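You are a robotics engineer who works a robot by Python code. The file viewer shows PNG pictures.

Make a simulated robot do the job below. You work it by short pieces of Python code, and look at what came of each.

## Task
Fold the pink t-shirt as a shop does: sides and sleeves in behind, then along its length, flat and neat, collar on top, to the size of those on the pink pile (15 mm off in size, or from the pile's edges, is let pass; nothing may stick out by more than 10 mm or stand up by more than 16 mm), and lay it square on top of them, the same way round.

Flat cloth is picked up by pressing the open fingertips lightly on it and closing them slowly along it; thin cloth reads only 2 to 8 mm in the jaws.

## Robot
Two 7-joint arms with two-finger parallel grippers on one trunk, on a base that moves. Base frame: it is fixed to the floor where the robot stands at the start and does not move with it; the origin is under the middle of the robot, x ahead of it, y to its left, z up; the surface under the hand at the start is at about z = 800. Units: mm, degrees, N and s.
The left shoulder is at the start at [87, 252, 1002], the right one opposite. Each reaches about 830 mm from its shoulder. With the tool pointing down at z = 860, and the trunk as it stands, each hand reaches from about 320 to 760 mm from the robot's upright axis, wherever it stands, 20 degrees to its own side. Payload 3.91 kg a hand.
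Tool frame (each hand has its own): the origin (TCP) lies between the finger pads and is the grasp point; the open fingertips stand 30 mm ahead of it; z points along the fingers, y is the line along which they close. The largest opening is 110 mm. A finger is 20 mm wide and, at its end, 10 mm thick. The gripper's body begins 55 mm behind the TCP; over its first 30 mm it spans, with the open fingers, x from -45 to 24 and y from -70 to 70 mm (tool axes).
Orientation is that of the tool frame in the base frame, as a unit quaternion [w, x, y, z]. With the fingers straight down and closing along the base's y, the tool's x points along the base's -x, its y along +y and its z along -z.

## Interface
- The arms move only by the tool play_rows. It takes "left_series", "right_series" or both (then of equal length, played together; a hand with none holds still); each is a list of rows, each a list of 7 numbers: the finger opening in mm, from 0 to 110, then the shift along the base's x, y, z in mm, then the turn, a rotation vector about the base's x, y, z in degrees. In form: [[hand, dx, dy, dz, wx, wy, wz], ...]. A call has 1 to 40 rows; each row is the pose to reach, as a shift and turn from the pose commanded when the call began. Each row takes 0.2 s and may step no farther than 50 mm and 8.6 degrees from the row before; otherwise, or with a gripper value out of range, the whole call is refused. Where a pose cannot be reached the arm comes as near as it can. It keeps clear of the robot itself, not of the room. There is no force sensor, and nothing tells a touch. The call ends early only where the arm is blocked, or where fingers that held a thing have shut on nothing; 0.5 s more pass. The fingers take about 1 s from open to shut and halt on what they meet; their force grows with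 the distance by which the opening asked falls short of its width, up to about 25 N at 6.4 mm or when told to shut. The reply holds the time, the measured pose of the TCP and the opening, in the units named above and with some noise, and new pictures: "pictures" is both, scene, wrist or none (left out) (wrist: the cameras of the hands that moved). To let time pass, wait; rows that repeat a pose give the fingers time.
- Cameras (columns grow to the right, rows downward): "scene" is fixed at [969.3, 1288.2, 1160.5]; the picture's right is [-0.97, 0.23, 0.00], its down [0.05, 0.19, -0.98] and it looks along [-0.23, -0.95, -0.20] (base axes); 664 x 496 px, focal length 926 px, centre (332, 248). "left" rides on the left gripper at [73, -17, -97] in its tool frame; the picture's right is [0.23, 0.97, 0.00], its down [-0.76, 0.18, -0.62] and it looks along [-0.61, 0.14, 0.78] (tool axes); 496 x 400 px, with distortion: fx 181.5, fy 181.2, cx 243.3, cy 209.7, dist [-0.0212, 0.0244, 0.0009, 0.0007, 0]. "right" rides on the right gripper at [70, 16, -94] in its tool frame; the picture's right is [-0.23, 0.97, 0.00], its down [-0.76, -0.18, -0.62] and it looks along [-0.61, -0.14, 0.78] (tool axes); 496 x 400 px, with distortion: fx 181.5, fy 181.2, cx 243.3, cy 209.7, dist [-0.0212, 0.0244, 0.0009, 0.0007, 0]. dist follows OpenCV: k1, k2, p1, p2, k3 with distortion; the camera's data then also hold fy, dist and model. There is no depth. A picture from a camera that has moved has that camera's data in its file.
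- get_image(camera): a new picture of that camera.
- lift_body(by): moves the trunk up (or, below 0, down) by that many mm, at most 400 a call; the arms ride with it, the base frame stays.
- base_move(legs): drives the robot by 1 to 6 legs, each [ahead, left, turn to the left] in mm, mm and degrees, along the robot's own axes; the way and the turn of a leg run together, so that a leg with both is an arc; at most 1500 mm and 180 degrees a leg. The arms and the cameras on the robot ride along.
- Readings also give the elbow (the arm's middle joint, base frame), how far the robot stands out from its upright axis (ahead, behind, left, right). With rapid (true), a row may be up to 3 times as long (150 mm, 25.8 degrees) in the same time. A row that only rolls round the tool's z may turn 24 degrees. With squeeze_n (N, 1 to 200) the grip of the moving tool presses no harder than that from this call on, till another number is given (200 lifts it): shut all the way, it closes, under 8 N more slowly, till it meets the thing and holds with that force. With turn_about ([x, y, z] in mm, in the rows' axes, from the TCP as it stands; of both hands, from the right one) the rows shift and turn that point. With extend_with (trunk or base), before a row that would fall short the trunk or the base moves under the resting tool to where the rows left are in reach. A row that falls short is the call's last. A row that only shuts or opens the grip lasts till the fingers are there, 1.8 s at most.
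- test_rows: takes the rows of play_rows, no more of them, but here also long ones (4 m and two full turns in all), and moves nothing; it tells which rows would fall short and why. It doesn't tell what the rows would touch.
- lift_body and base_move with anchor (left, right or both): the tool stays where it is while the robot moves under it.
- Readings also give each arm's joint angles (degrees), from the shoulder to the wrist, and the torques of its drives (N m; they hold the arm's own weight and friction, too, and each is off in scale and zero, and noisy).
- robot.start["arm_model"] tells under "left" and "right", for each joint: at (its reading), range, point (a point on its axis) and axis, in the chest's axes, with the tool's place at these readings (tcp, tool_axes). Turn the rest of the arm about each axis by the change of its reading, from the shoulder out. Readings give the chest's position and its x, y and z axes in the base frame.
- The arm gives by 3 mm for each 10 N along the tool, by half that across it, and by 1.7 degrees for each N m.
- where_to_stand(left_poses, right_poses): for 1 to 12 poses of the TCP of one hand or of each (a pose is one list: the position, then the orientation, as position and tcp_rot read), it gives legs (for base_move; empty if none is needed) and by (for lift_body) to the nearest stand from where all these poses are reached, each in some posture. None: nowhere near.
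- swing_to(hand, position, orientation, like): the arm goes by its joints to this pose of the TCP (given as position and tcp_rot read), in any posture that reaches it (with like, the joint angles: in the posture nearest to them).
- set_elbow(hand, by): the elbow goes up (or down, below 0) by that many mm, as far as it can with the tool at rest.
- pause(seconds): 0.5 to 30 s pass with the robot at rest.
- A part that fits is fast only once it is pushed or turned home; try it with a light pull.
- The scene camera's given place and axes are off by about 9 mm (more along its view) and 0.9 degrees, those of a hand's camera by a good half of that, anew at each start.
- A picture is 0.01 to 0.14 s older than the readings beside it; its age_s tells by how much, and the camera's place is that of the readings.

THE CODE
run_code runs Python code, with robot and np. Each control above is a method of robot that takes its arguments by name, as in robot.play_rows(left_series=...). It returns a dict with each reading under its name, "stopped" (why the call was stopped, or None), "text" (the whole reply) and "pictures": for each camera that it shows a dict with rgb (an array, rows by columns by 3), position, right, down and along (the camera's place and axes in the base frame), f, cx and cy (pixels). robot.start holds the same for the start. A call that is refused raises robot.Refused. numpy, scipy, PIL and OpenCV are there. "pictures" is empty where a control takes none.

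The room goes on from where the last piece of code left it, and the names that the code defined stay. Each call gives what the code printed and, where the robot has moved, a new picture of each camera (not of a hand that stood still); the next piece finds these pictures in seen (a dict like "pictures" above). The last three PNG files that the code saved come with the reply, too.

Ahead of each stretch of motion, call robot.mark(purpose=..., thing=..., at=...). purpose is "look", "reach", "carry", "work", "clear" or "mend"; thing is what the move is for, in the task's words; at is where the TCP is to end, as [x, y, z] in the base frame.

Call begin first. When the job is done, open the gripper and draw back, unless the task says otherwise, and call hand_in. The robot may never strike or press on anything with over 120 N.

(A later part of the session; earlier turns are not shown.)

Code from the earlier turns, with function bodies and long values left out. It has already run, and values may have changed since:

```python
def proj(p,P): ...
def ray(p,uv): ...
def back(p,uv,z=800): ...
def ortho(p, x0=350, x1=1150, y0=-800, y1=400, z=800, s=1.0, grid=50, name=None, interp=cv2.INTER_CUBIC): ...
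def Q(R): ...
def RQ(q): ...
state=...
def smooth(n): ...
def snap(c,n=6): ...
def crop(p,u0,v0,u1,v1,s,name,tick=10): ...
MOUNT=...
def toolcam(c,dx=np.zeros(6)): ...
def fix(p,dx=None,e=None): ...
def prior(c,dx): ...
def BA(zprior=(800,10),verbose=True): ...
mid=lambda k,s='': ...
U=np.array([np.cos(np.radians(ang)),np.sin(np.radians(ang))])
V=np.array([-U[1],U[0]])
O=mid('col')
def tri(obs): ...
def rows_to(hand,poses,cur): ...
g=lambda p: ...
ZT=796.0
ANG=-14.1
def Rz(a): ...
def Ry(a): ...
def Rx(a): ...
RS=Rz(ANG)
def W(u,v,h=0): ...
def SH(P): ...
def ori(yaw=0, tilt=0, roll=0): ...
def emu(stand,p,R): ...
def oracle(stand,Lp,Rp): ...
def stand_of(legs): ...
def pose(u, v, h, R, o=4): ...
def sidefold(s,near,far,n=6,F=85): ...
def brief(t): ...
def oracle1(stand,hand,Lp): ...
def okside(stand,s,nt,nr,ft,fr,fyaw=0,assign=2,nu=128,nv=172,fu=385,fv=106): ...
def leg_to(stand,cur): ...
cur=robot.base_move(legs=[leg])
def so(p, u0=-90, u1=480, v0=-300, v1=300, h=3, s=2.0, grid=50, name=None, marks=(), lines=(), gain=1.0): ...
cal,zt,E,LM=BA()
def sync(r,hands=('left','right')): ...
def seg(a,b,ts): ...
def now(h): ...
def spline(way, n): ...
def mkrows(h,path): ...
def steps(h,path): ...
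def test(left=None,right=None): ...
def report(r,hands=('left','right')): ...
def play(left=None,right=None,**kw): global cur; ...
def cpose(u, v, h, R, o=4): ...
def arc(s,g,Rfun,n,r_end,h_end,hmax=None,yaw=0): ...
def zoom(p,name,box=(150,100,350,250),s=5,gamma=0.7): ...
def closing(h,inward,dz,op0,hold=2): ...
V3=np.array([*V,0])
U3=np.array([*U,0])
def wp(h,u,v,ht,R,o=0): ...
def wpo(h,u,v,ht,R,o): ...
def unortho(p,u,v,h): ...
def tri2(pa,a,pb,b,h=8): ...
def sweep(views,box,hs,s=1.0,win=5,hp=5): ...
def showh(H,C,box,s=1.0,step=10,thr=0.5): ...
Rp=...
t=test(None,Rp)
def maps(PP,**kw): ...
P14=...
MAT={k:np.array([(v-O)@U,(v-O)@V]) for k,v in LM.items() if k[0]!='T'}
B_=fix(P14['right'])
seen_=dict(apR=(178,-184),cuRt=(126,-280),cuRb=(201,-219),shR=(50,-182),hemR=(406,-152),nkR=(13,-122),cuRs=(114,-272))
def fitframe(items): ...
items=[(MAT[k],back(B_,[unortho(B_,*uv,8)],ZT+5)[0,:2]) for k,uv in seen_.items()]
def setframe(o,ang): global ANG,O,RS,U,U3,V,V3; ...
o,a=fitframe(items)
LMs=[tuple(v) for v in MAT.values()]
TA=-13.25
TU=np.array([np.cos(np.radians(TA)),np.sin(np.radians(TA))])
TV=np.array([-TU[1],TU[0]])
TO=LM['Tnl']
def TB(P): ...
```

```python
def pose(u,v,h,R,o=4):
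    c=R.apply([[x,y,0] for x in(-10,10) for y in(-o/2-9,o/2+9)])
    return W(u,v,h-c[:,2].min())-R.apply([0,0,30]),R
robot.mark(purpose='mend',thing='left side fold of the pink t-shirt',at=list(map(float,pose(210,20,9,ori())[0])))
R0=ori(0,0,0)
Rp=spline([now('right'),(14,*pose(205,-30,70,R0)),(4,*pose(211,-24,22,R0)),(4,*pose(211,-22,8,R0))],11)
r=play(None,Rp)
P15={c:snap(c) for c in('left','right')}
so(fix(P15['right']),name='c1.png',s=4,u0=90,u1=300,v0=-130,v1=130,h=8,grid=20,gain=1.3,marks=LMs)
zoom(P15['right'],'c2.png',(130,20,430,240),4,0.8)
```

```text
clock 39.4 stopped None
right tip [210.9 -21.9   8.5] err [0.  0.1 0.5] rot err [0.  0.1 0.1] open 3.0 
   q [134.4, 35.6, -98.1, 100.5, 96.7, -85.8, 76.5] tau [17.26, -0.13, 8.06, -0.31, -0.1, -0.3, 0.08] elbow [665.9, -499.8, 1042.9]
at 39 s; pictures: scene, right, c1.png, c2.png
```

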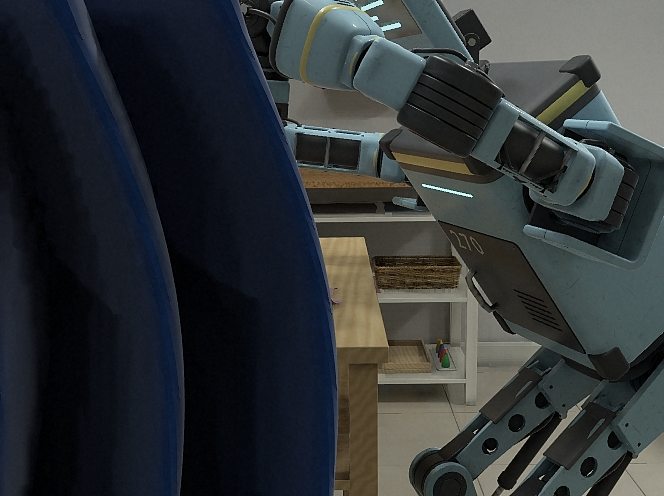

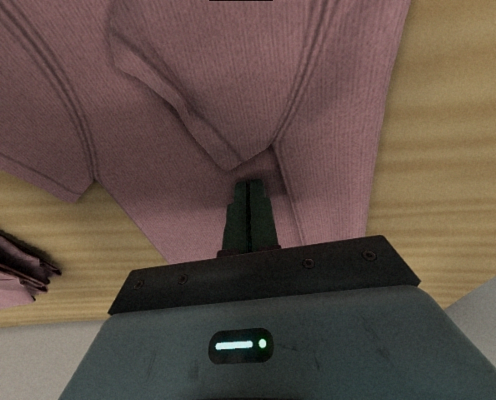

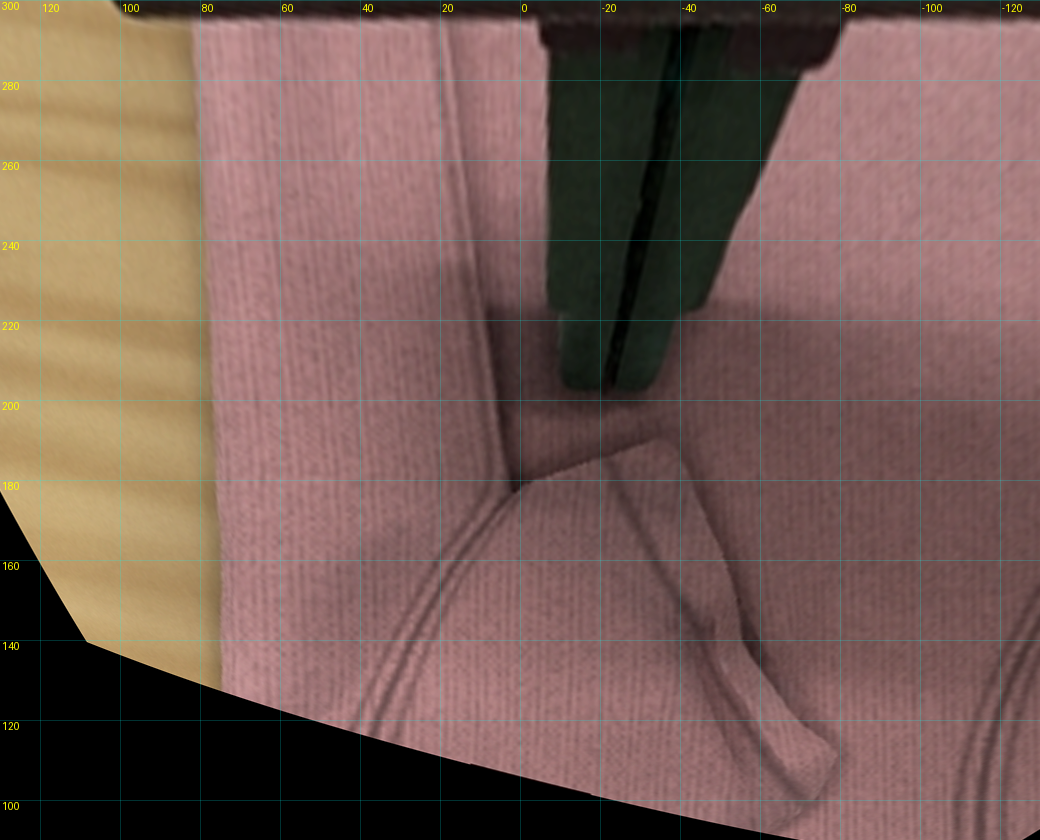

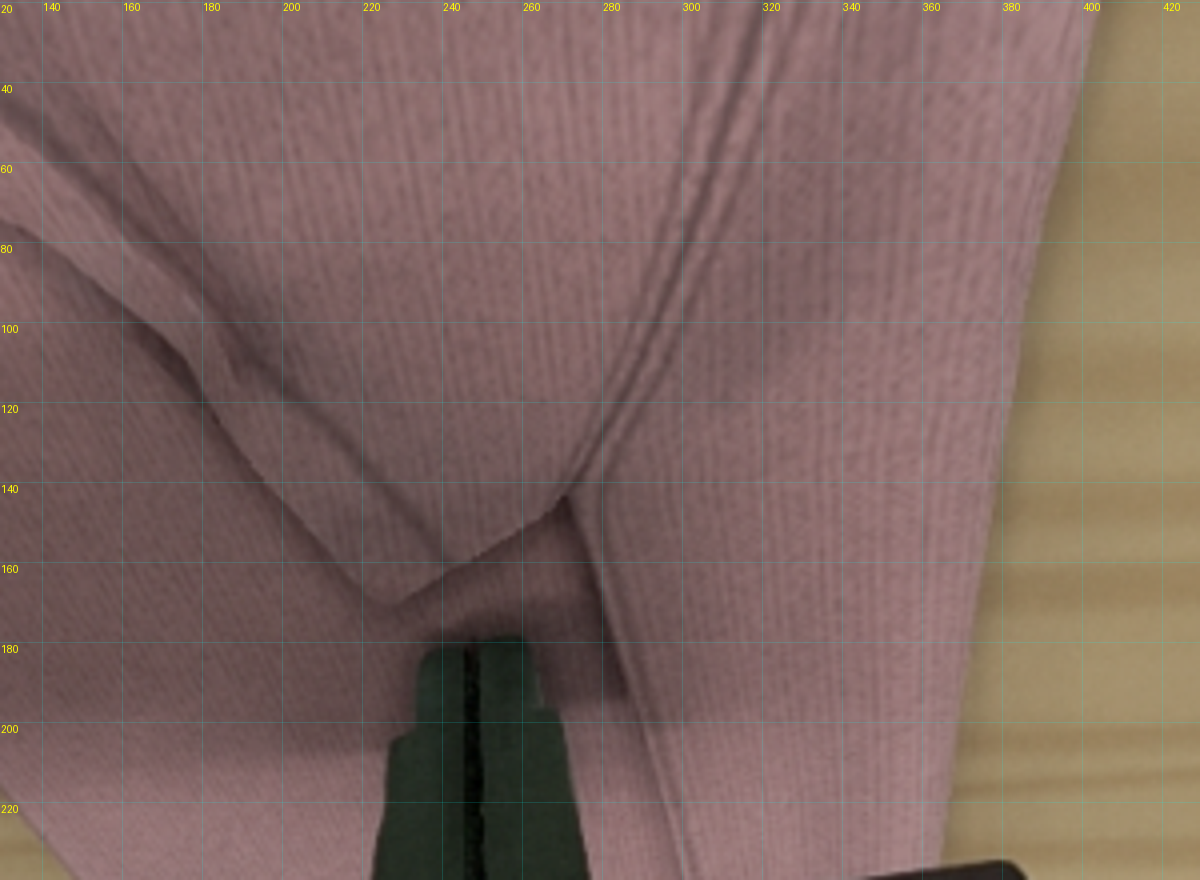

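```python
box=(110,260,-190,90)
H,C=sweep([fix(P14['right']),fix(P15['right'])],box,np.arange(-2,35,1.));showh(H,C,box,thr=.75)
print([round(float(robot.get_image(camera='right')['pictures']['right']['position'][2]),1) for i in range(6)], (state['right']['p']+state['right']['R'].apply(MOUNT['right']['t']))[2].round(1))
```

```text
85   75   65   55   45   35   25   15    5   -5  -15  -25  -35  -45  -55  -65  -75  -85  -95 -105 -115 -125 -135 -145 -155 -165 -175 -185
 255   13   18   22   29    .    .   -2   -2    .    .    .    .    .    .    .    .    .    .    .    .    .    .    .    4    .    8    7    6
 245   14   18   22    .    .    .    .    .    .    .    .    .    .    .    .    .    .    .    .    .    .    .    .    4    .   34   34    6
 235   17   20   24   29    .    .    .    .    .    .    .    .    .    .    .    .    .    .    .    .    .    .    .    4    .    9    8    8
 225   12   19   23    .    .    .    .   -2   -2    .    .    .    .    .    .    .    .    .    .    .    .    .    .    4    .    9    9    9
 215   17   19   23    .    .    .    .   -1   -2    .    .    .    .    .    .    .    .    .    .    .    .    .    .    4    3    9    9   10
 205   20   22   24   28    .    .    .   -2   -2    .    .    .    .    .    .    .    .    .    .    .    .    .    .    4    3   10   11   11
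 195   27   22   25   30    .    .    .    .    .    .    .    .    .    .    .    .    .    .    .    .    .    .    .    4    .    .   11   10
 185   34   22   25    .    .    .    .    .    .    .    .    .    .   15    .    .    .    .    .    .    .    .    .    .    .    .    .    .
 175    .    .   27   30    .    .    .    .    .    .    .    .    .   15   13    .    .    .    .    .    .    .    .    .    .    .    .    9
 165   12    .   25   30    .    .    .    .    .    .    .   11   11   14   11    .    .    .    .    .    .    .    2    2    .    .    9    8
 155    .    .   27   30    .    .    .    .    .    .    .    .   11   11    9    7    .    .    .    .    .    .    2    2    .    .    9    8
 145    .    .    .    .    .    .    .    .    .    .    .    .   12   12    9    8    .    .    .    .    .    3    3    3    .    .    .    .
 135   23    .    .    .    .    .    .    .    .    .    .    .   13   14   13   12    .    .    .    .    .    3    3    .    .    .    .    .
 125    .    .    .    .    .    .    .    .    .    .    .    .    .   18   20   18    .    .    .    .    4    4    4    .    .    .    .    .
 115    .    .    .    .    .    .    .    .    .    .    .    .    .    .   24   20    .    .    .    .    5    4    4    .    .    .    .    .
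[926.9, 926.9, 926.9, 926.9, 926.9, 926.9] 926.3
at 39 s; pictures: none, as the robot has not moved
```

```python
Rp=[(4,*pose(211,-20,11,R0))]+seg((4,*pose(211,-20,11,R0)),(4,*pose(211,20,10.5,R0)),smooth(6))
r=play(None,Rp)
P16={c:snap(c) for c in('left','right')}
so(fix(P16['right']),name='c1.png',s=4,u0=90,u1=300,v0=-170,v1=130,h=8,grid=20,gain=1.3,marks=LMs)
so(fix(P16['left']),name='c2.png',s=2.2,u0=60,u1=440,v0=-200,v1=160,h=6,grid=20,gain=1.2,marks=LMs)
```

```text
clock 41.1 stopped None
right tip [211.1  19.6  11. ] err [ 0.1 -0.4  0.5] rot err [ 0.   0.1 -0. ] open 3.0 
   q [135.2, 28.7, -98.5, 95.8, 98.1, -85.4, 78.4] tau [17.78, 0.5, 8.44, -0.58, -0.13, -0.2, 0.08] elbow [680.3, -462.0, 1046.9]
at 41 s; pictures: scene, right, c1.png, c2.png
```

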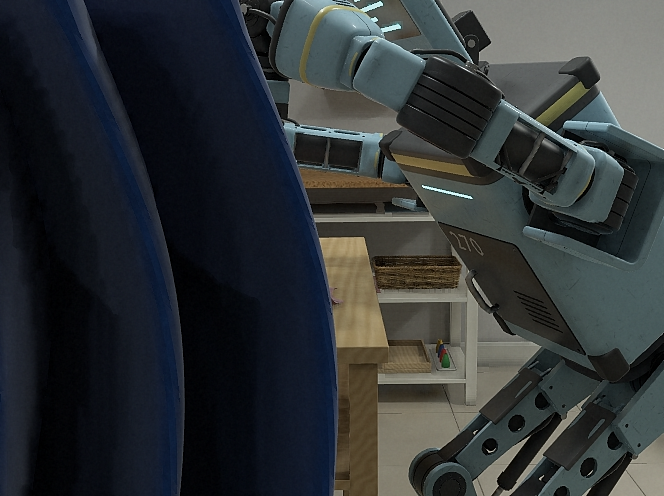

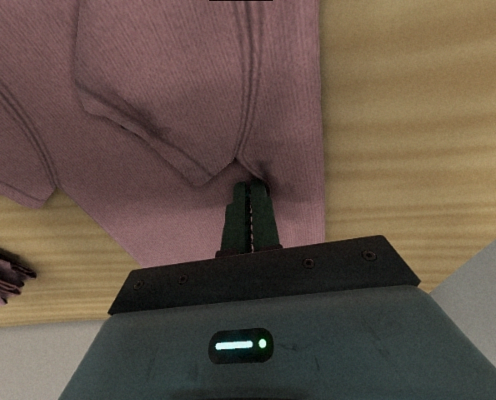

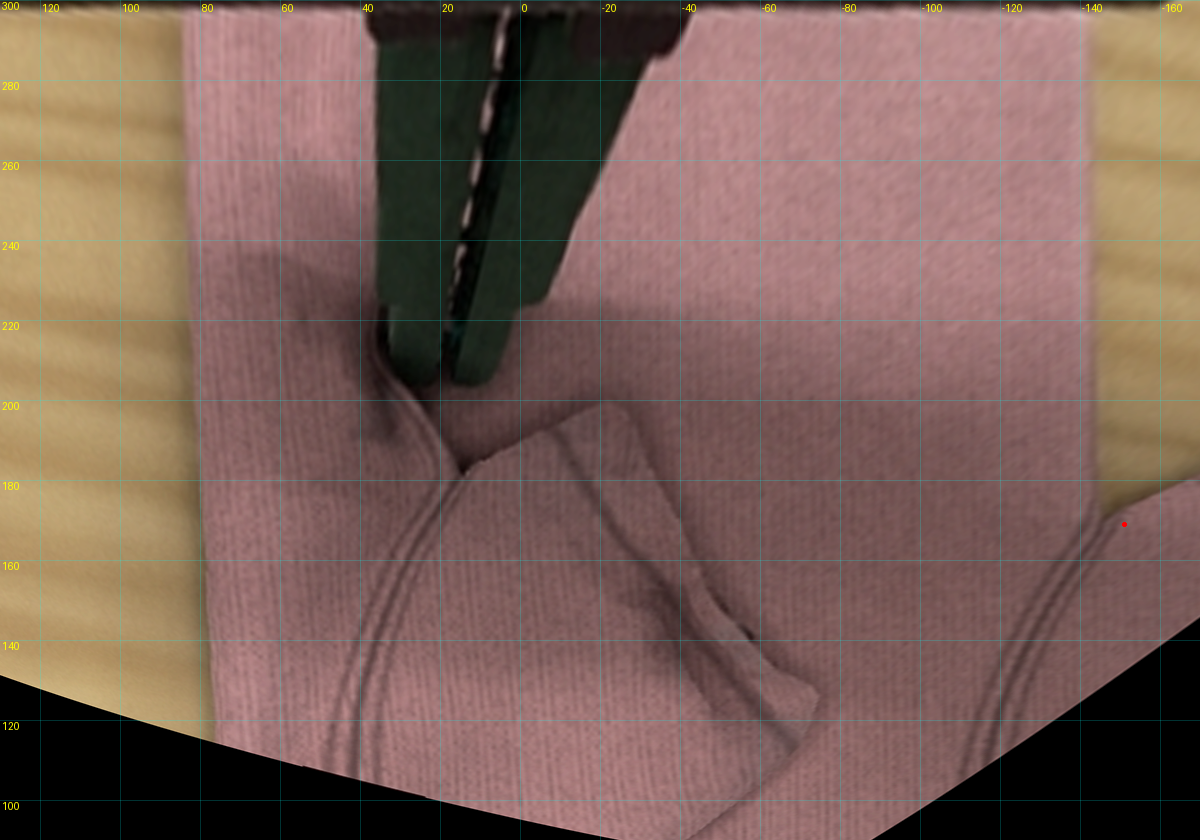

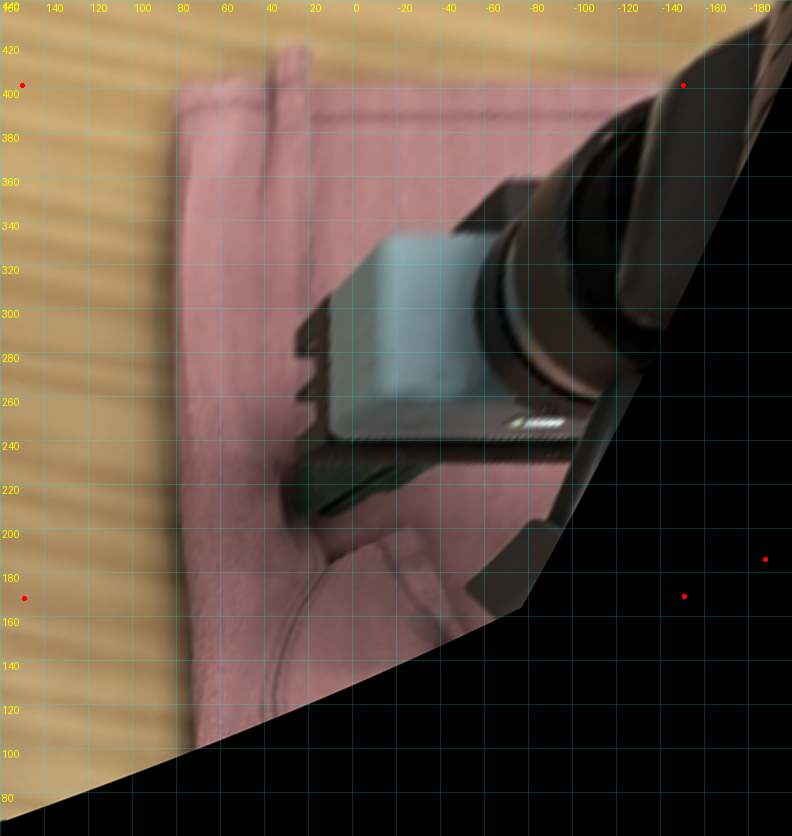

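```python
robot.mark(purpose='mend',thing='curled left hem edge of the pink t-shirt',at=list(map(float,pose(384,12,7,ori(0,4,0))[0])))
R1=ori(0,4,0)
Rp=spline([now('right'),(4,*pose(214,12,22,R0)),(4,*pose(260,25,55,R0)),(4,*pose(370,56,48,R1)),(4,*pose(384,58,18,R1))],10)
t=test(None,Rp);print(t,steps('right',Rp))
if t.startswith('every'):
    r=play(None,Rp)
    P17={c:snap(c) for c in('left','right')}
    so(fix(P17['right']),name='c1.png',s=4,u0=260,u1=440,v0=-60,v1=130,h=14,grid=20,gain=1.3,marks=LMs)
    so(fix(P17['left']),name='c2.png',s=2.2,u0=60,u1=440,v0=-200,v1=160,h=6,grid=20,gain=1.2,marks=LMs)
```

```text
every row is in reach (np.float64(31.0205728123927), np.float64(0.9646515812666564))
clock 43.6 stopped None
right tip [384.1  57.8  18.9] err [ 0.2 -0.2  0.2] rot err [ 0.1  0.2 -0. ] open 3.0 
   q [130.3, 2.5, -96.1, 31.5, 95.0, -88.0, 41.2] tau [21.96, 0.56, 4.4, -0.81, -0.22, -0.13, 0.01] elbow [692.0, -309.8, 1026.0]
at 44 s; pictures: scene, right, c1.png, c2.png
```

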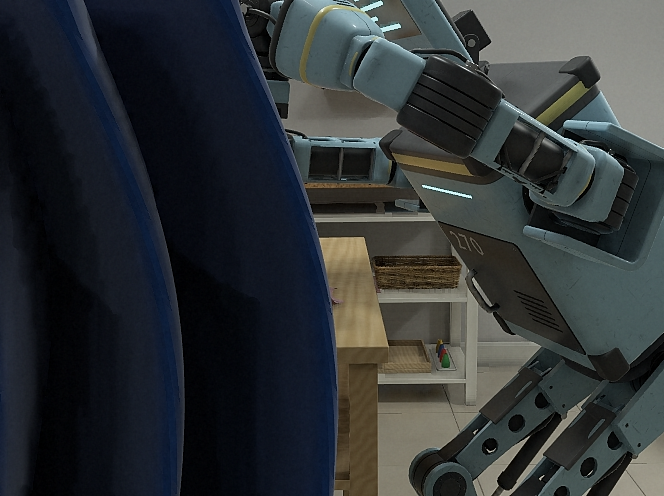

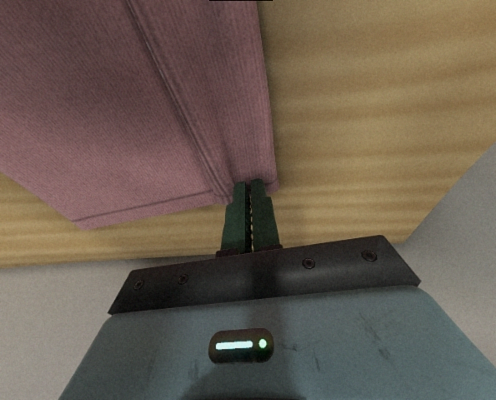

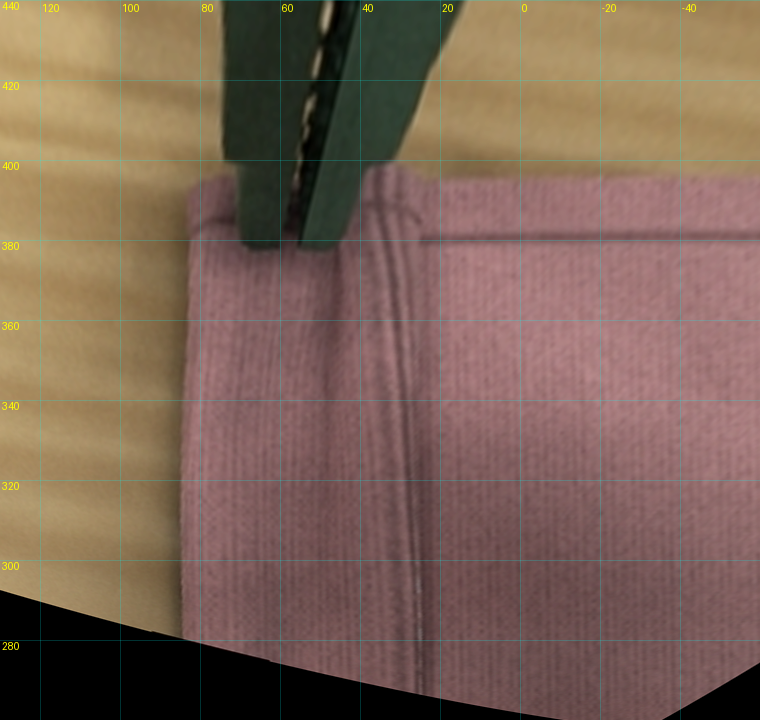

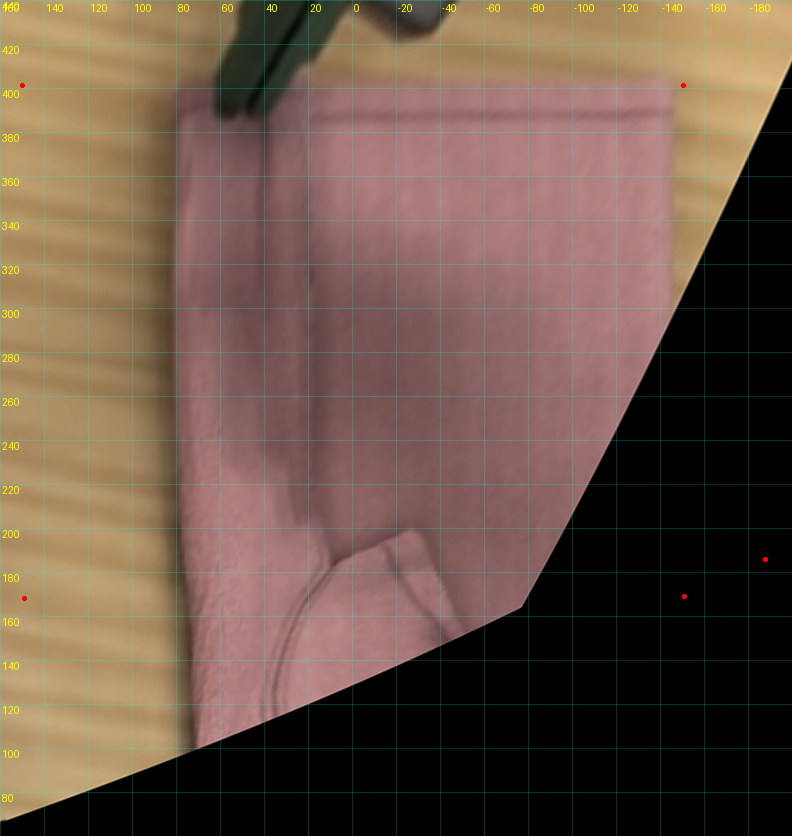

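```python
Rp=spline([now('right'),(4,*pose(384,42,16.5,R1)),(4,*pose(384,26,14.5,R1))],5)
Rp+=seg(Rp[-1],(4,*pose(384,25,6,R1)),[.5,.9,1])
r=play(None,Rp)
Rp=spline([now('right'),(4,*pose(384,25,25,R1)),(20,*pose(330,0,110,ori(2,4,0))),(32,*pose(175,-50,230,ori(6,3,0)))],11)
t=test(None,Rp);print(t,steps('right',Rp))
if t.startswith('every'):
    r=play(None,Rp)
    P18={c:snap(c) for c in('left','right')}
    maps(P18,v0=-260,v1=160,h=6,lines=[[(0,80),(410,80)],[(0,-86),(410,-86)]])
```

```text
clock 45.5 stopped None
right tip [384.6  25.4   9.6] err [0.6 0.3 2.9] rot err [ 0.2 -0.  -0. ] open 3.0 
   q [130.8, 10.2, -98.5, 42.1, 96.4, -85.7, 44.0] tau [18.6, 0.88, 4.65, -0.24, -0.21, -0.26, 0.08] elbow [696.0, -355.0, 1027.1]
every row is in reach (np.float64(36.756283180176965), np.float64(0.7522948215881163))
clock 48.2 stopped None
right tip [175.3 -50.4 230.6] err [ 0.2 -0.3  0.1] rot err [-0.2 -0.2  0. ] open 32.0 
   q [155.5, 37.0, -87.2, 97.4, 114.1, -105.9, 70.6] tau [15.09, -0.97, 7.39, -2.54, -0.07, -0.32, 0.01] elbow [627.0, -511.1, 1145.0]
at 48 s; pictures: scene, right, c1.png, c2.png
```

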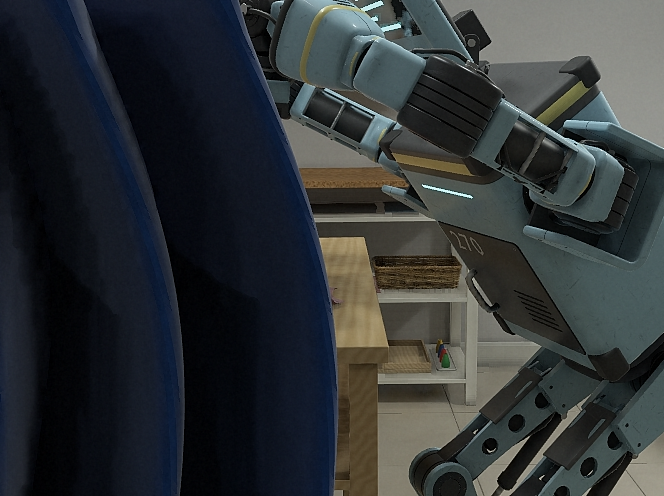

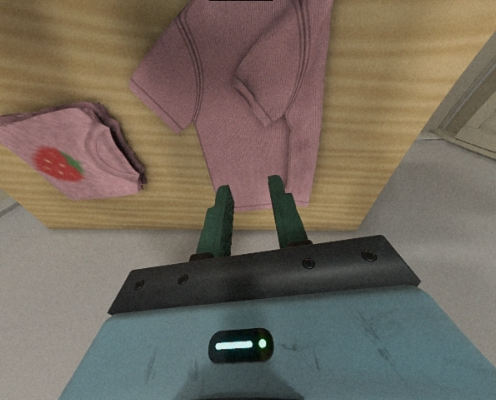

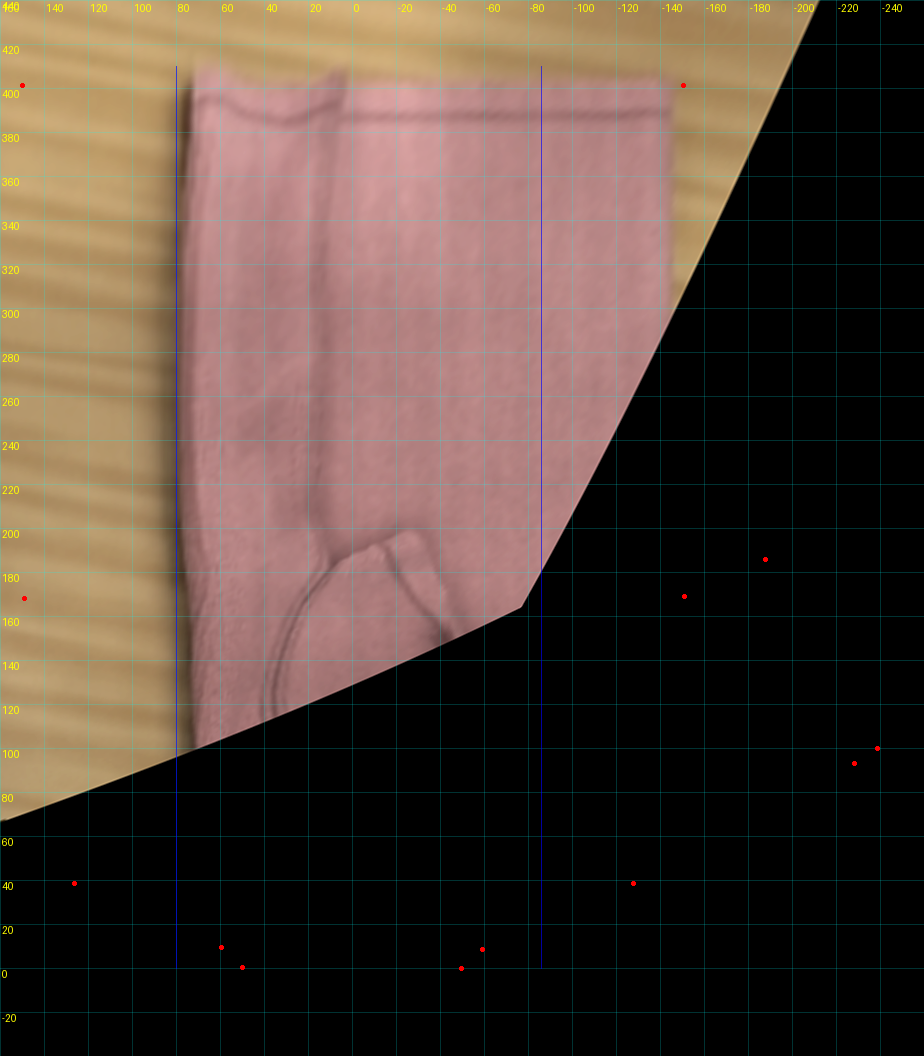

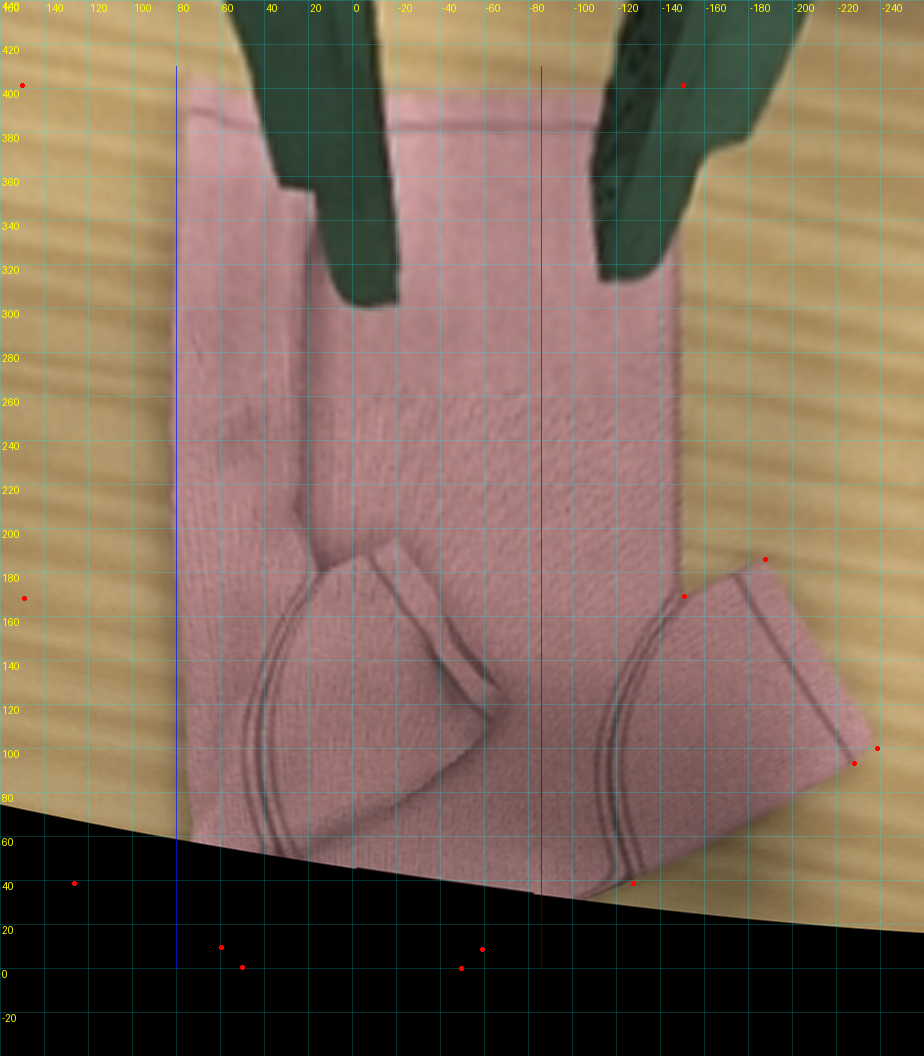

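```python
def emu(stand,p,R):
    su,sv,sy=stand;B=W(su,sv);B[2]=0;Rb=Rz(ANG+sy)
    x,y,h=cur['robot x, y, heading'];Rc=Rz(h)*Rb.inv()
    return Rc.apply(p-B)+[x,y,0],Rc*R
def testat(stand,Lp,Rp):
    A=[(o,*emu(stand,p,R)) for o,p,R in Lp];B=[(o,*emu(stand,p,R)) for o,p,R in Rp]
    return brief(test(A,B).replace('\n',' | '))
def rightfold(ny1=-10,nt1=10,nr1=10,nt0=15):
    N=[wp('right',135,-200,90,ori(30,nt0,0)),wp('right',135,-200,0,ori(30,nt0,0)),wp('right',128,-186,0,ori(30,nt0,0)),wp('right',128,-90,88,ori(10,14,-5)),wp('right',128,-40,55,ori(0,12,-8)),wp('right',128,5,12,ori(ny1,nt1,-nr1)),wp('right',140,45,10,ori(ny1,nt1,0)),wp('right',140,45,0,ori(ny1,5,0))]
    Fa=[wp('left',372,-118,60,ori(-8,22,0)),wp('left',380,-127,0,ori(-8,22,0)),wp('left',380,-112,0,ori(-8,22,0)),wp('left',381,-68,36,ori(-3,22,-30)),wp('left',381,-58,25,ori(0,22,-43)),wp('left',381,-70,7,ori(0,22,-43)),wp('left',383,-20,6,ori(0,12,-10)),wp('left',383,-20,0,ori(0,5,0))]
    return Fa,N
OFF={'left':np.array([0,0.]),'right':np.array([0,0.])}
for stand in[(-330,95,-21),(-330,75,-21),(-330,115,-21),(-345,95,-21),(-330,95,-17),(-330,115,-25)]:
    print(stand,TB(W(*stand[:2])).round(),[testat(stand,*rightfold(*a)) for a in((0,14,10),(-15,10,10),(-25,5,15))])
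```

```text
(-330, 95, -21) [-286. -247.] ['OK', 'OK', 'OK']
(-330, 75, -21) [-283. -267.] ['OK', 'OK', 'OK']
(-330, 115, -21) [-288. -228.] ["left: row 2 (row 2:  would meet the robot's body; short by 20.0", "left: row 2 (row 2:  would meet the robot's body; short by 20.0", "left: row 2 (row 2:  would meet the robot's body; short by 20.0"]
(-345, 95, -21) [-300. -249.] ['OK', 'OK', 'OK']
(-330, 95, -17) [-286. -247.] ["left: row 1, 2 (row 1:  would meet the robot's body; short by 8.0", "left: row 1, 2 (row 1:  would meet the robot's body; short by 8.0", "left: row 1, 2 (row 1:  would meet the robot's body; short by 8.0"]
(-330, 115, -25) [-288. -228.] ['OK', 'OK', 'OK']
at 48 s; pictures: scene
```

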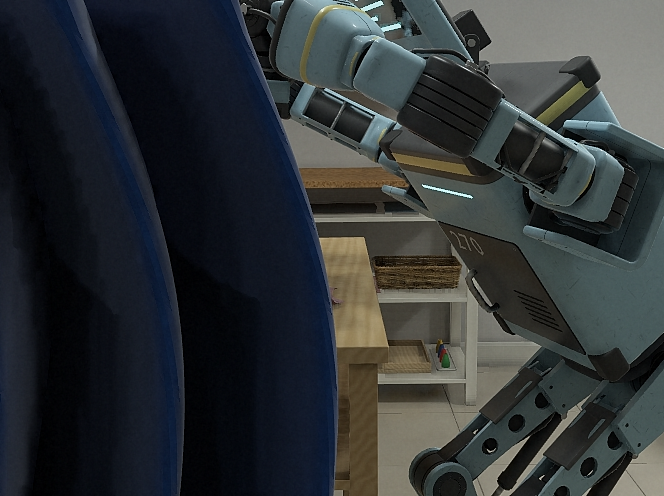

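```python
leg=leg_to((-337,85,-21),cur);print(leg)
robot.mark(purpose='reach',thing='right sleeve and right hem corner of the pink t-shirt',at=list(map(float,wp('right',135,-200,0,ori(30,15,0))[1])))
cur=robot.base_move(legs=[leg]);print(cur['text']);sync(cur)
print(TB(cur['robot x, y, heading']),SH([*cur['robot x, y, heading'][:2],0]));report(cur)
P19={c:snap(c) for c in('left','right')}
maps(P19,v0=-260,v1=160,h=6,lines=[[(0,80),(410,80)],[(0,-88),(410,-88)]])
```

```text
[-5.874697441818365, 67.44388581909574, -33.289715018974206]
clock: 50.3
left_position: [777.5, -196.3, 1056.7]
left_tcp_rot: [0.041, 0.279, 0.959, -0.015]
left_opening: 37.0
left_joint angles: [148.1, 24.4, -79.3, 85.3, 105.6, -107.9, 59.2]
left_joint torques: [16.94, 0.31, 8.26, -4.6, -0.07, 0.24, 0.3]
left_elbow: [751.0, 98.1, 1128.0]
right_position: [610.8, -435.9, 1056.0]
right_tcp_rot: [0.026, 0.283, 0.959, -0.009]
right_opening: 32.0
right_joint angles: [155.5, 37.0, -87.2, 97.4, 114.1, -105.9, 70.6]
right_joint torques: [15.54, -1.37, 7.29, -2.78, -0.13, -0.35, 0.04]
right_elbow: [359.0, -589.7, 1144.9]
trunk travel left (down, up): [-261.0, 253.0]
robot x, y, heading: [253.0, -55.6, -26.5]
stands out: [570.0, 320.0, 440.0, 500.0]
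chest position: [316.1, -90.1, 1013.8]
chest axes: [[0.7272, -0.3628, -0.5827], [0.4464, 0.8948, -0.0001], [0.5215, -0.2601, 0.8127]]
[-297.92283222 -256.56385594] [-343.48281619   87.57979128 -796.        ]
left tip [194.6  -1.8 230.8] err [0. 0. 0.] rot err [0. 0. 0.] open 37.0 
   q [148.1, 24.4, -79.3, 85.3, 105.6, -107.9, 59.2] tau [16.94, 0.31, 8.26, -4.6, -0.07, 0.24, 0.3] elbow [751.0, 98.1, 1128.0]
right tip [  51.7 -256.2  230. ] err [0. 0. 0.] rot err [0. 0. 0.] open 32.0 
   q [155.5, 37.0, -87.2, 97.4, 114.1, -105.9, 70.6] tau [15.54, -1.37, 7.29, -2.78, -0.13, -0.35, 0.04] elbow [359.0, -589.7, 1144.9]
at 50 s; pictures: scene, right, left, c1.png, c2.png
```

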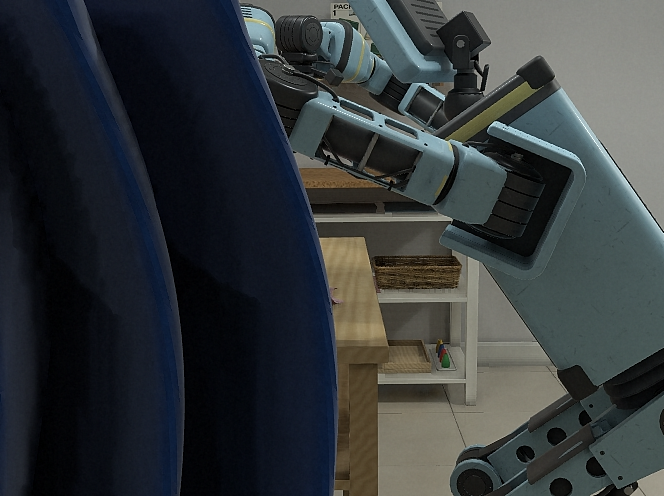

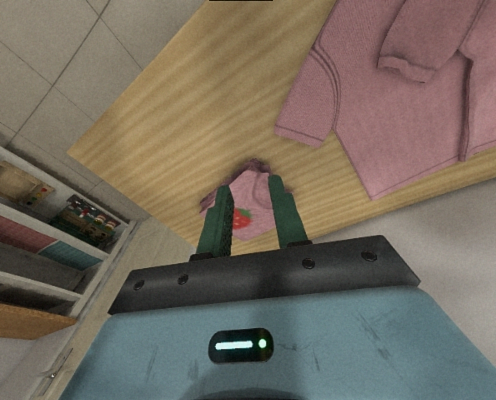

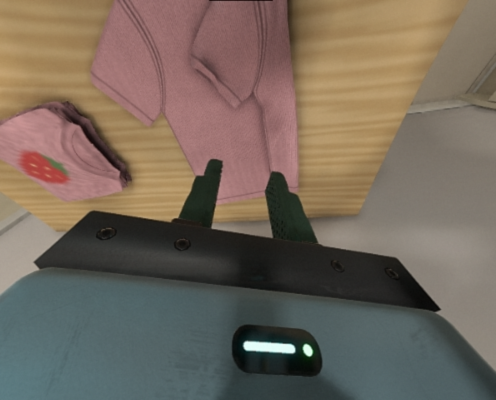

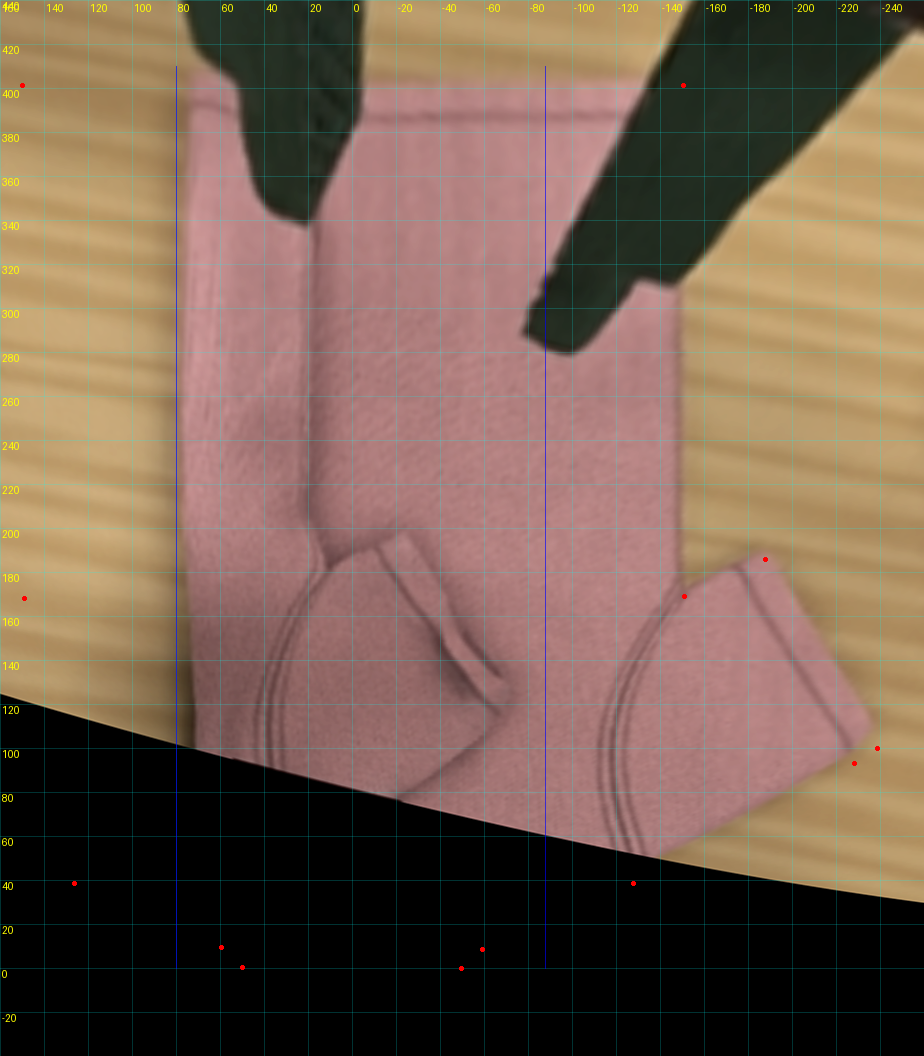

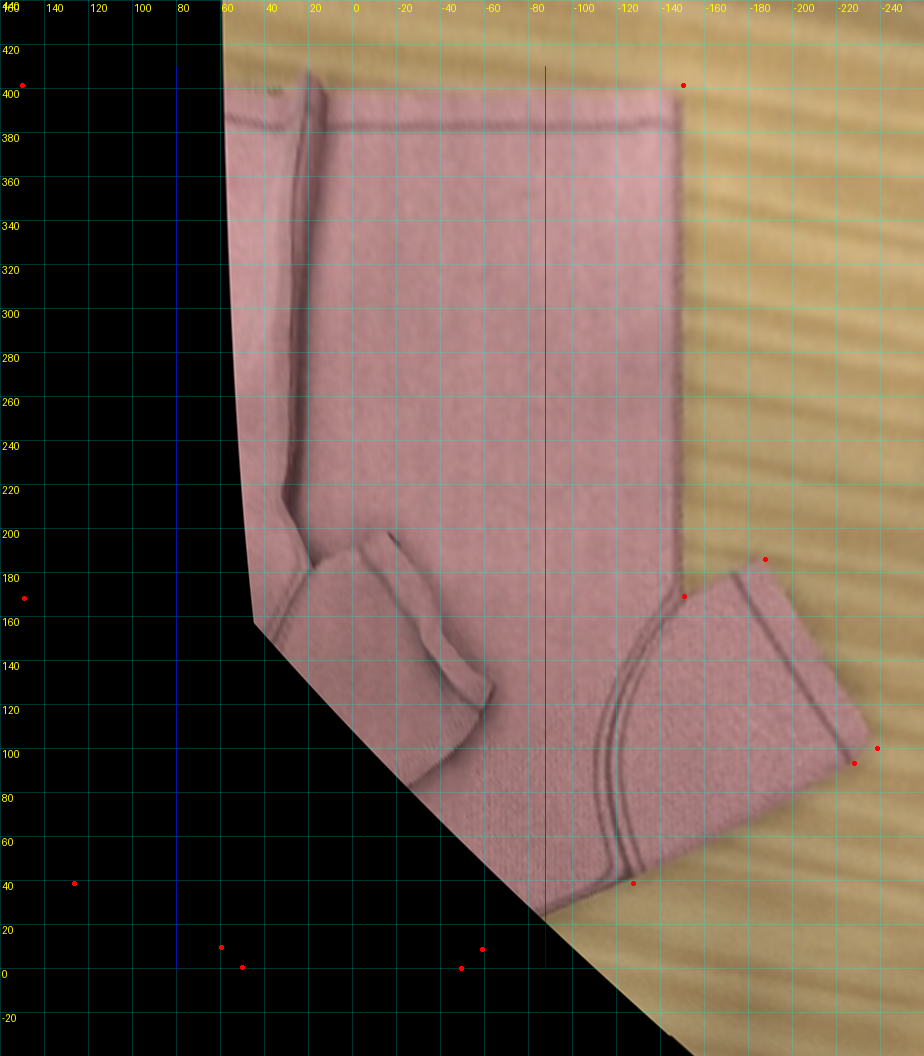

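```python
OP=35
Rn=ori(30,12,0);Rf=ori(-8,20,0)
gn=(118,-199);gf=(380,-124)
Lp=spline([now('left'),(OP,*cpose(gf[0]-22,gf[1]+15,85,Rf)),(OP,*cpose(*gf,25,Rf))],11)
Rp=spline([now('right'),(OP,*cpose(gn[0]-5,gn[1]-3,80,Rn)),(OP,*cpose(*gn,25,Rn))],11)
t=test(Lp,Rp);print(t,steps('left',Lp),steps('right',Rp))
if t.startswith('every'):
    r=play(Lp,Rp)
    P20={c:snap(c) for c in('left','right')}
    so(fix(P20['left']),name='c1.png',s=3,u0=240,u1=480,v0=-240,v1=80,h=5,grid=20,gain=1.3,marks=LMs)
    so(fix(P20['right']),name='c2.png',s=3,u0=0,u1=260,v0=-300,v1=0,h=6,grid=20,gain=1.3,marks=LMs)
```

```text
every row is in reach (np.float64(34.90627302808952), np.float64(3.4578456553710435)) (np.float64(28.77223926663157), np.float64(7.6401621058473985))
clock 52.9 stopped None
left tip [ 388.6 -126.2   28.3] err [-0.8 -0.8 -0.1] rot err [ 0.1 -0.1 -0.2] open 37.0 
   q [129.0, -4.5, -91.2, 30.0, 78.0, -78.6, 48.4] tau [22.83, 0.5, 4.67, -2.57, -0.34, 0.25, 0.34] elbow [712.0, -68.9, 1018.1]
right tip [ 126.3 -194.4   27.3] err [-0.2 -0.3  0.2] rot err [ 0.1  0.  -0. ] open 35.0 
   q [131.5, 33.2, -90.8, 104.0, 91.2, -79.9, 20.2] tau [17.72, 1.2, 8.7, -0.1, -0.1, -0.17, 0.08] elbow [409.9, -594.0, 1030.1]
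at 53 s; pictures: scene, right, left, c1.png, c2.png
```

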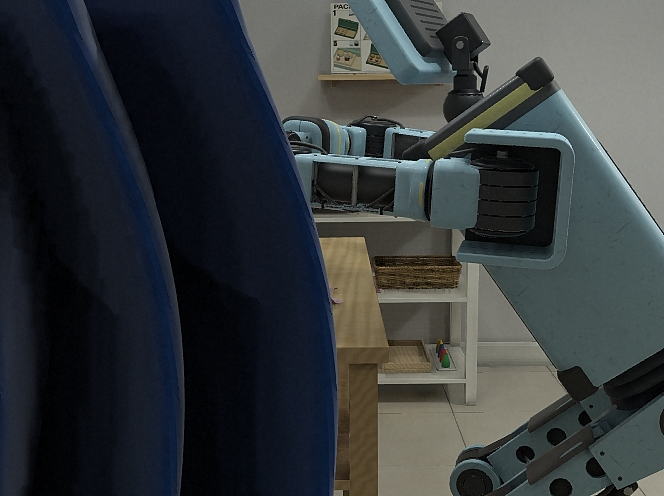

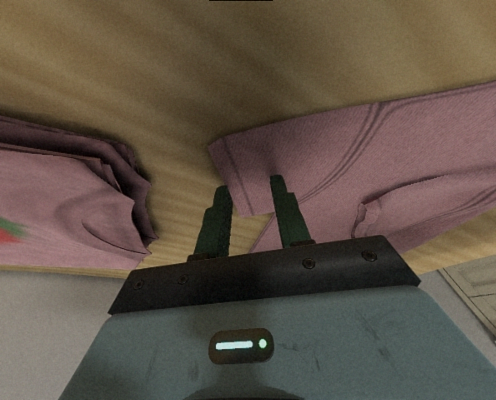

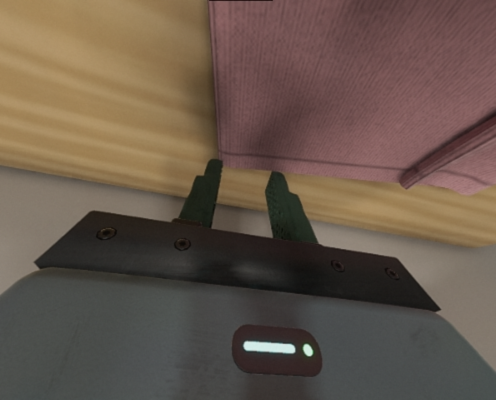

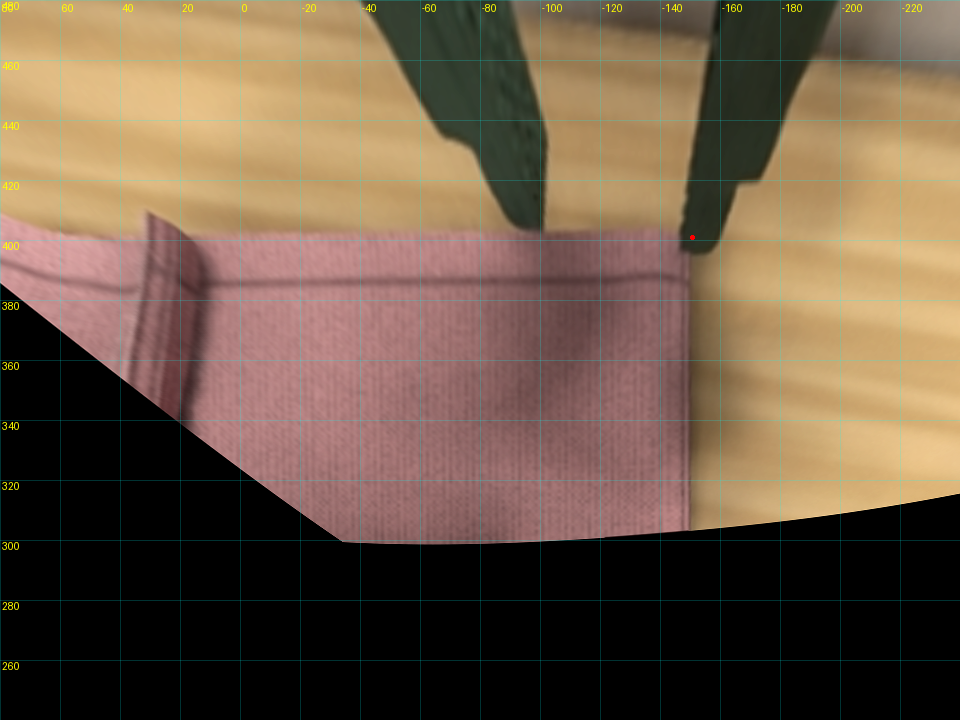

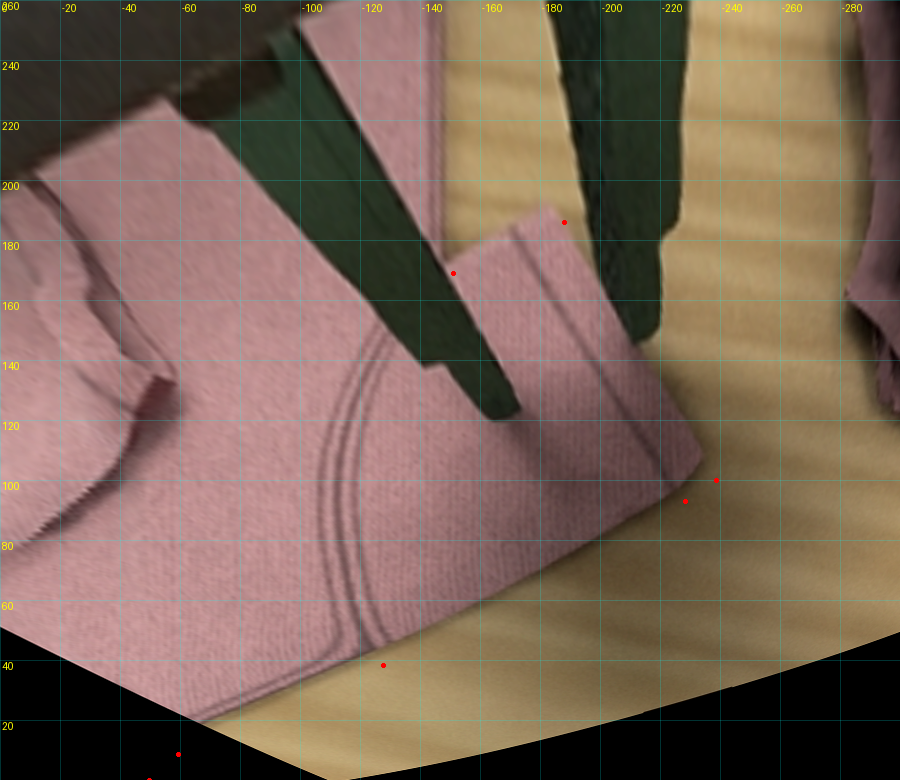

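```python
OFF={'left':np.array([1,0.]),'right':np.array([4,3.5])}
gn=(118+4,-199+3.5);gf=(381,-122.5)
ts=np.array([.35,.65,.85,.96,1])
state['left']['o']=37.
Lp=seg(now('left'),(37,*cpose(*gf,2.3,Rf)),ts);Rp=seg(now('right'),(35,*cpose(*gn,3.5,Rn)),ts)
r=play(Lp,Rp)
P21={c:snap(c,3) for c in('left','right')}
zoom(P21['left'],'c1.png');zoom(P21['right'],'c2.png')
```

```text
clock 54.0 stopped None
left tip [ 389.5 -124.3    7.2] err [-0.9 -0.4  1.5] rot err [ 0.1 -0.2 -0.1] open 37.0 
   q [127.0, -3.8, -91.4, 31.1, 76.7, -76.9, 49.4] tau [19.91, 0.24, 4.29, -2.61, -0.03, 0.18, 0.4] elbow [715.0, -66.0, 1007.0]
right tip [ 129.6 -191.6    9.9] err [-1.  -0.8  4.3] rot err [-0.1 -0.  -0.1] open 35.0 
   q [129.6, 32.5, -91.5, 103.5, 89.1, -78.6, 20.6] tau [13.6, 0.61, 6.22, 0.19, -0.13, 0.09, 0.0] elbow [413.9, -591.9, 1019.8]
at 54 s; pictures: scene, right, left, c1.png, c2.png
```

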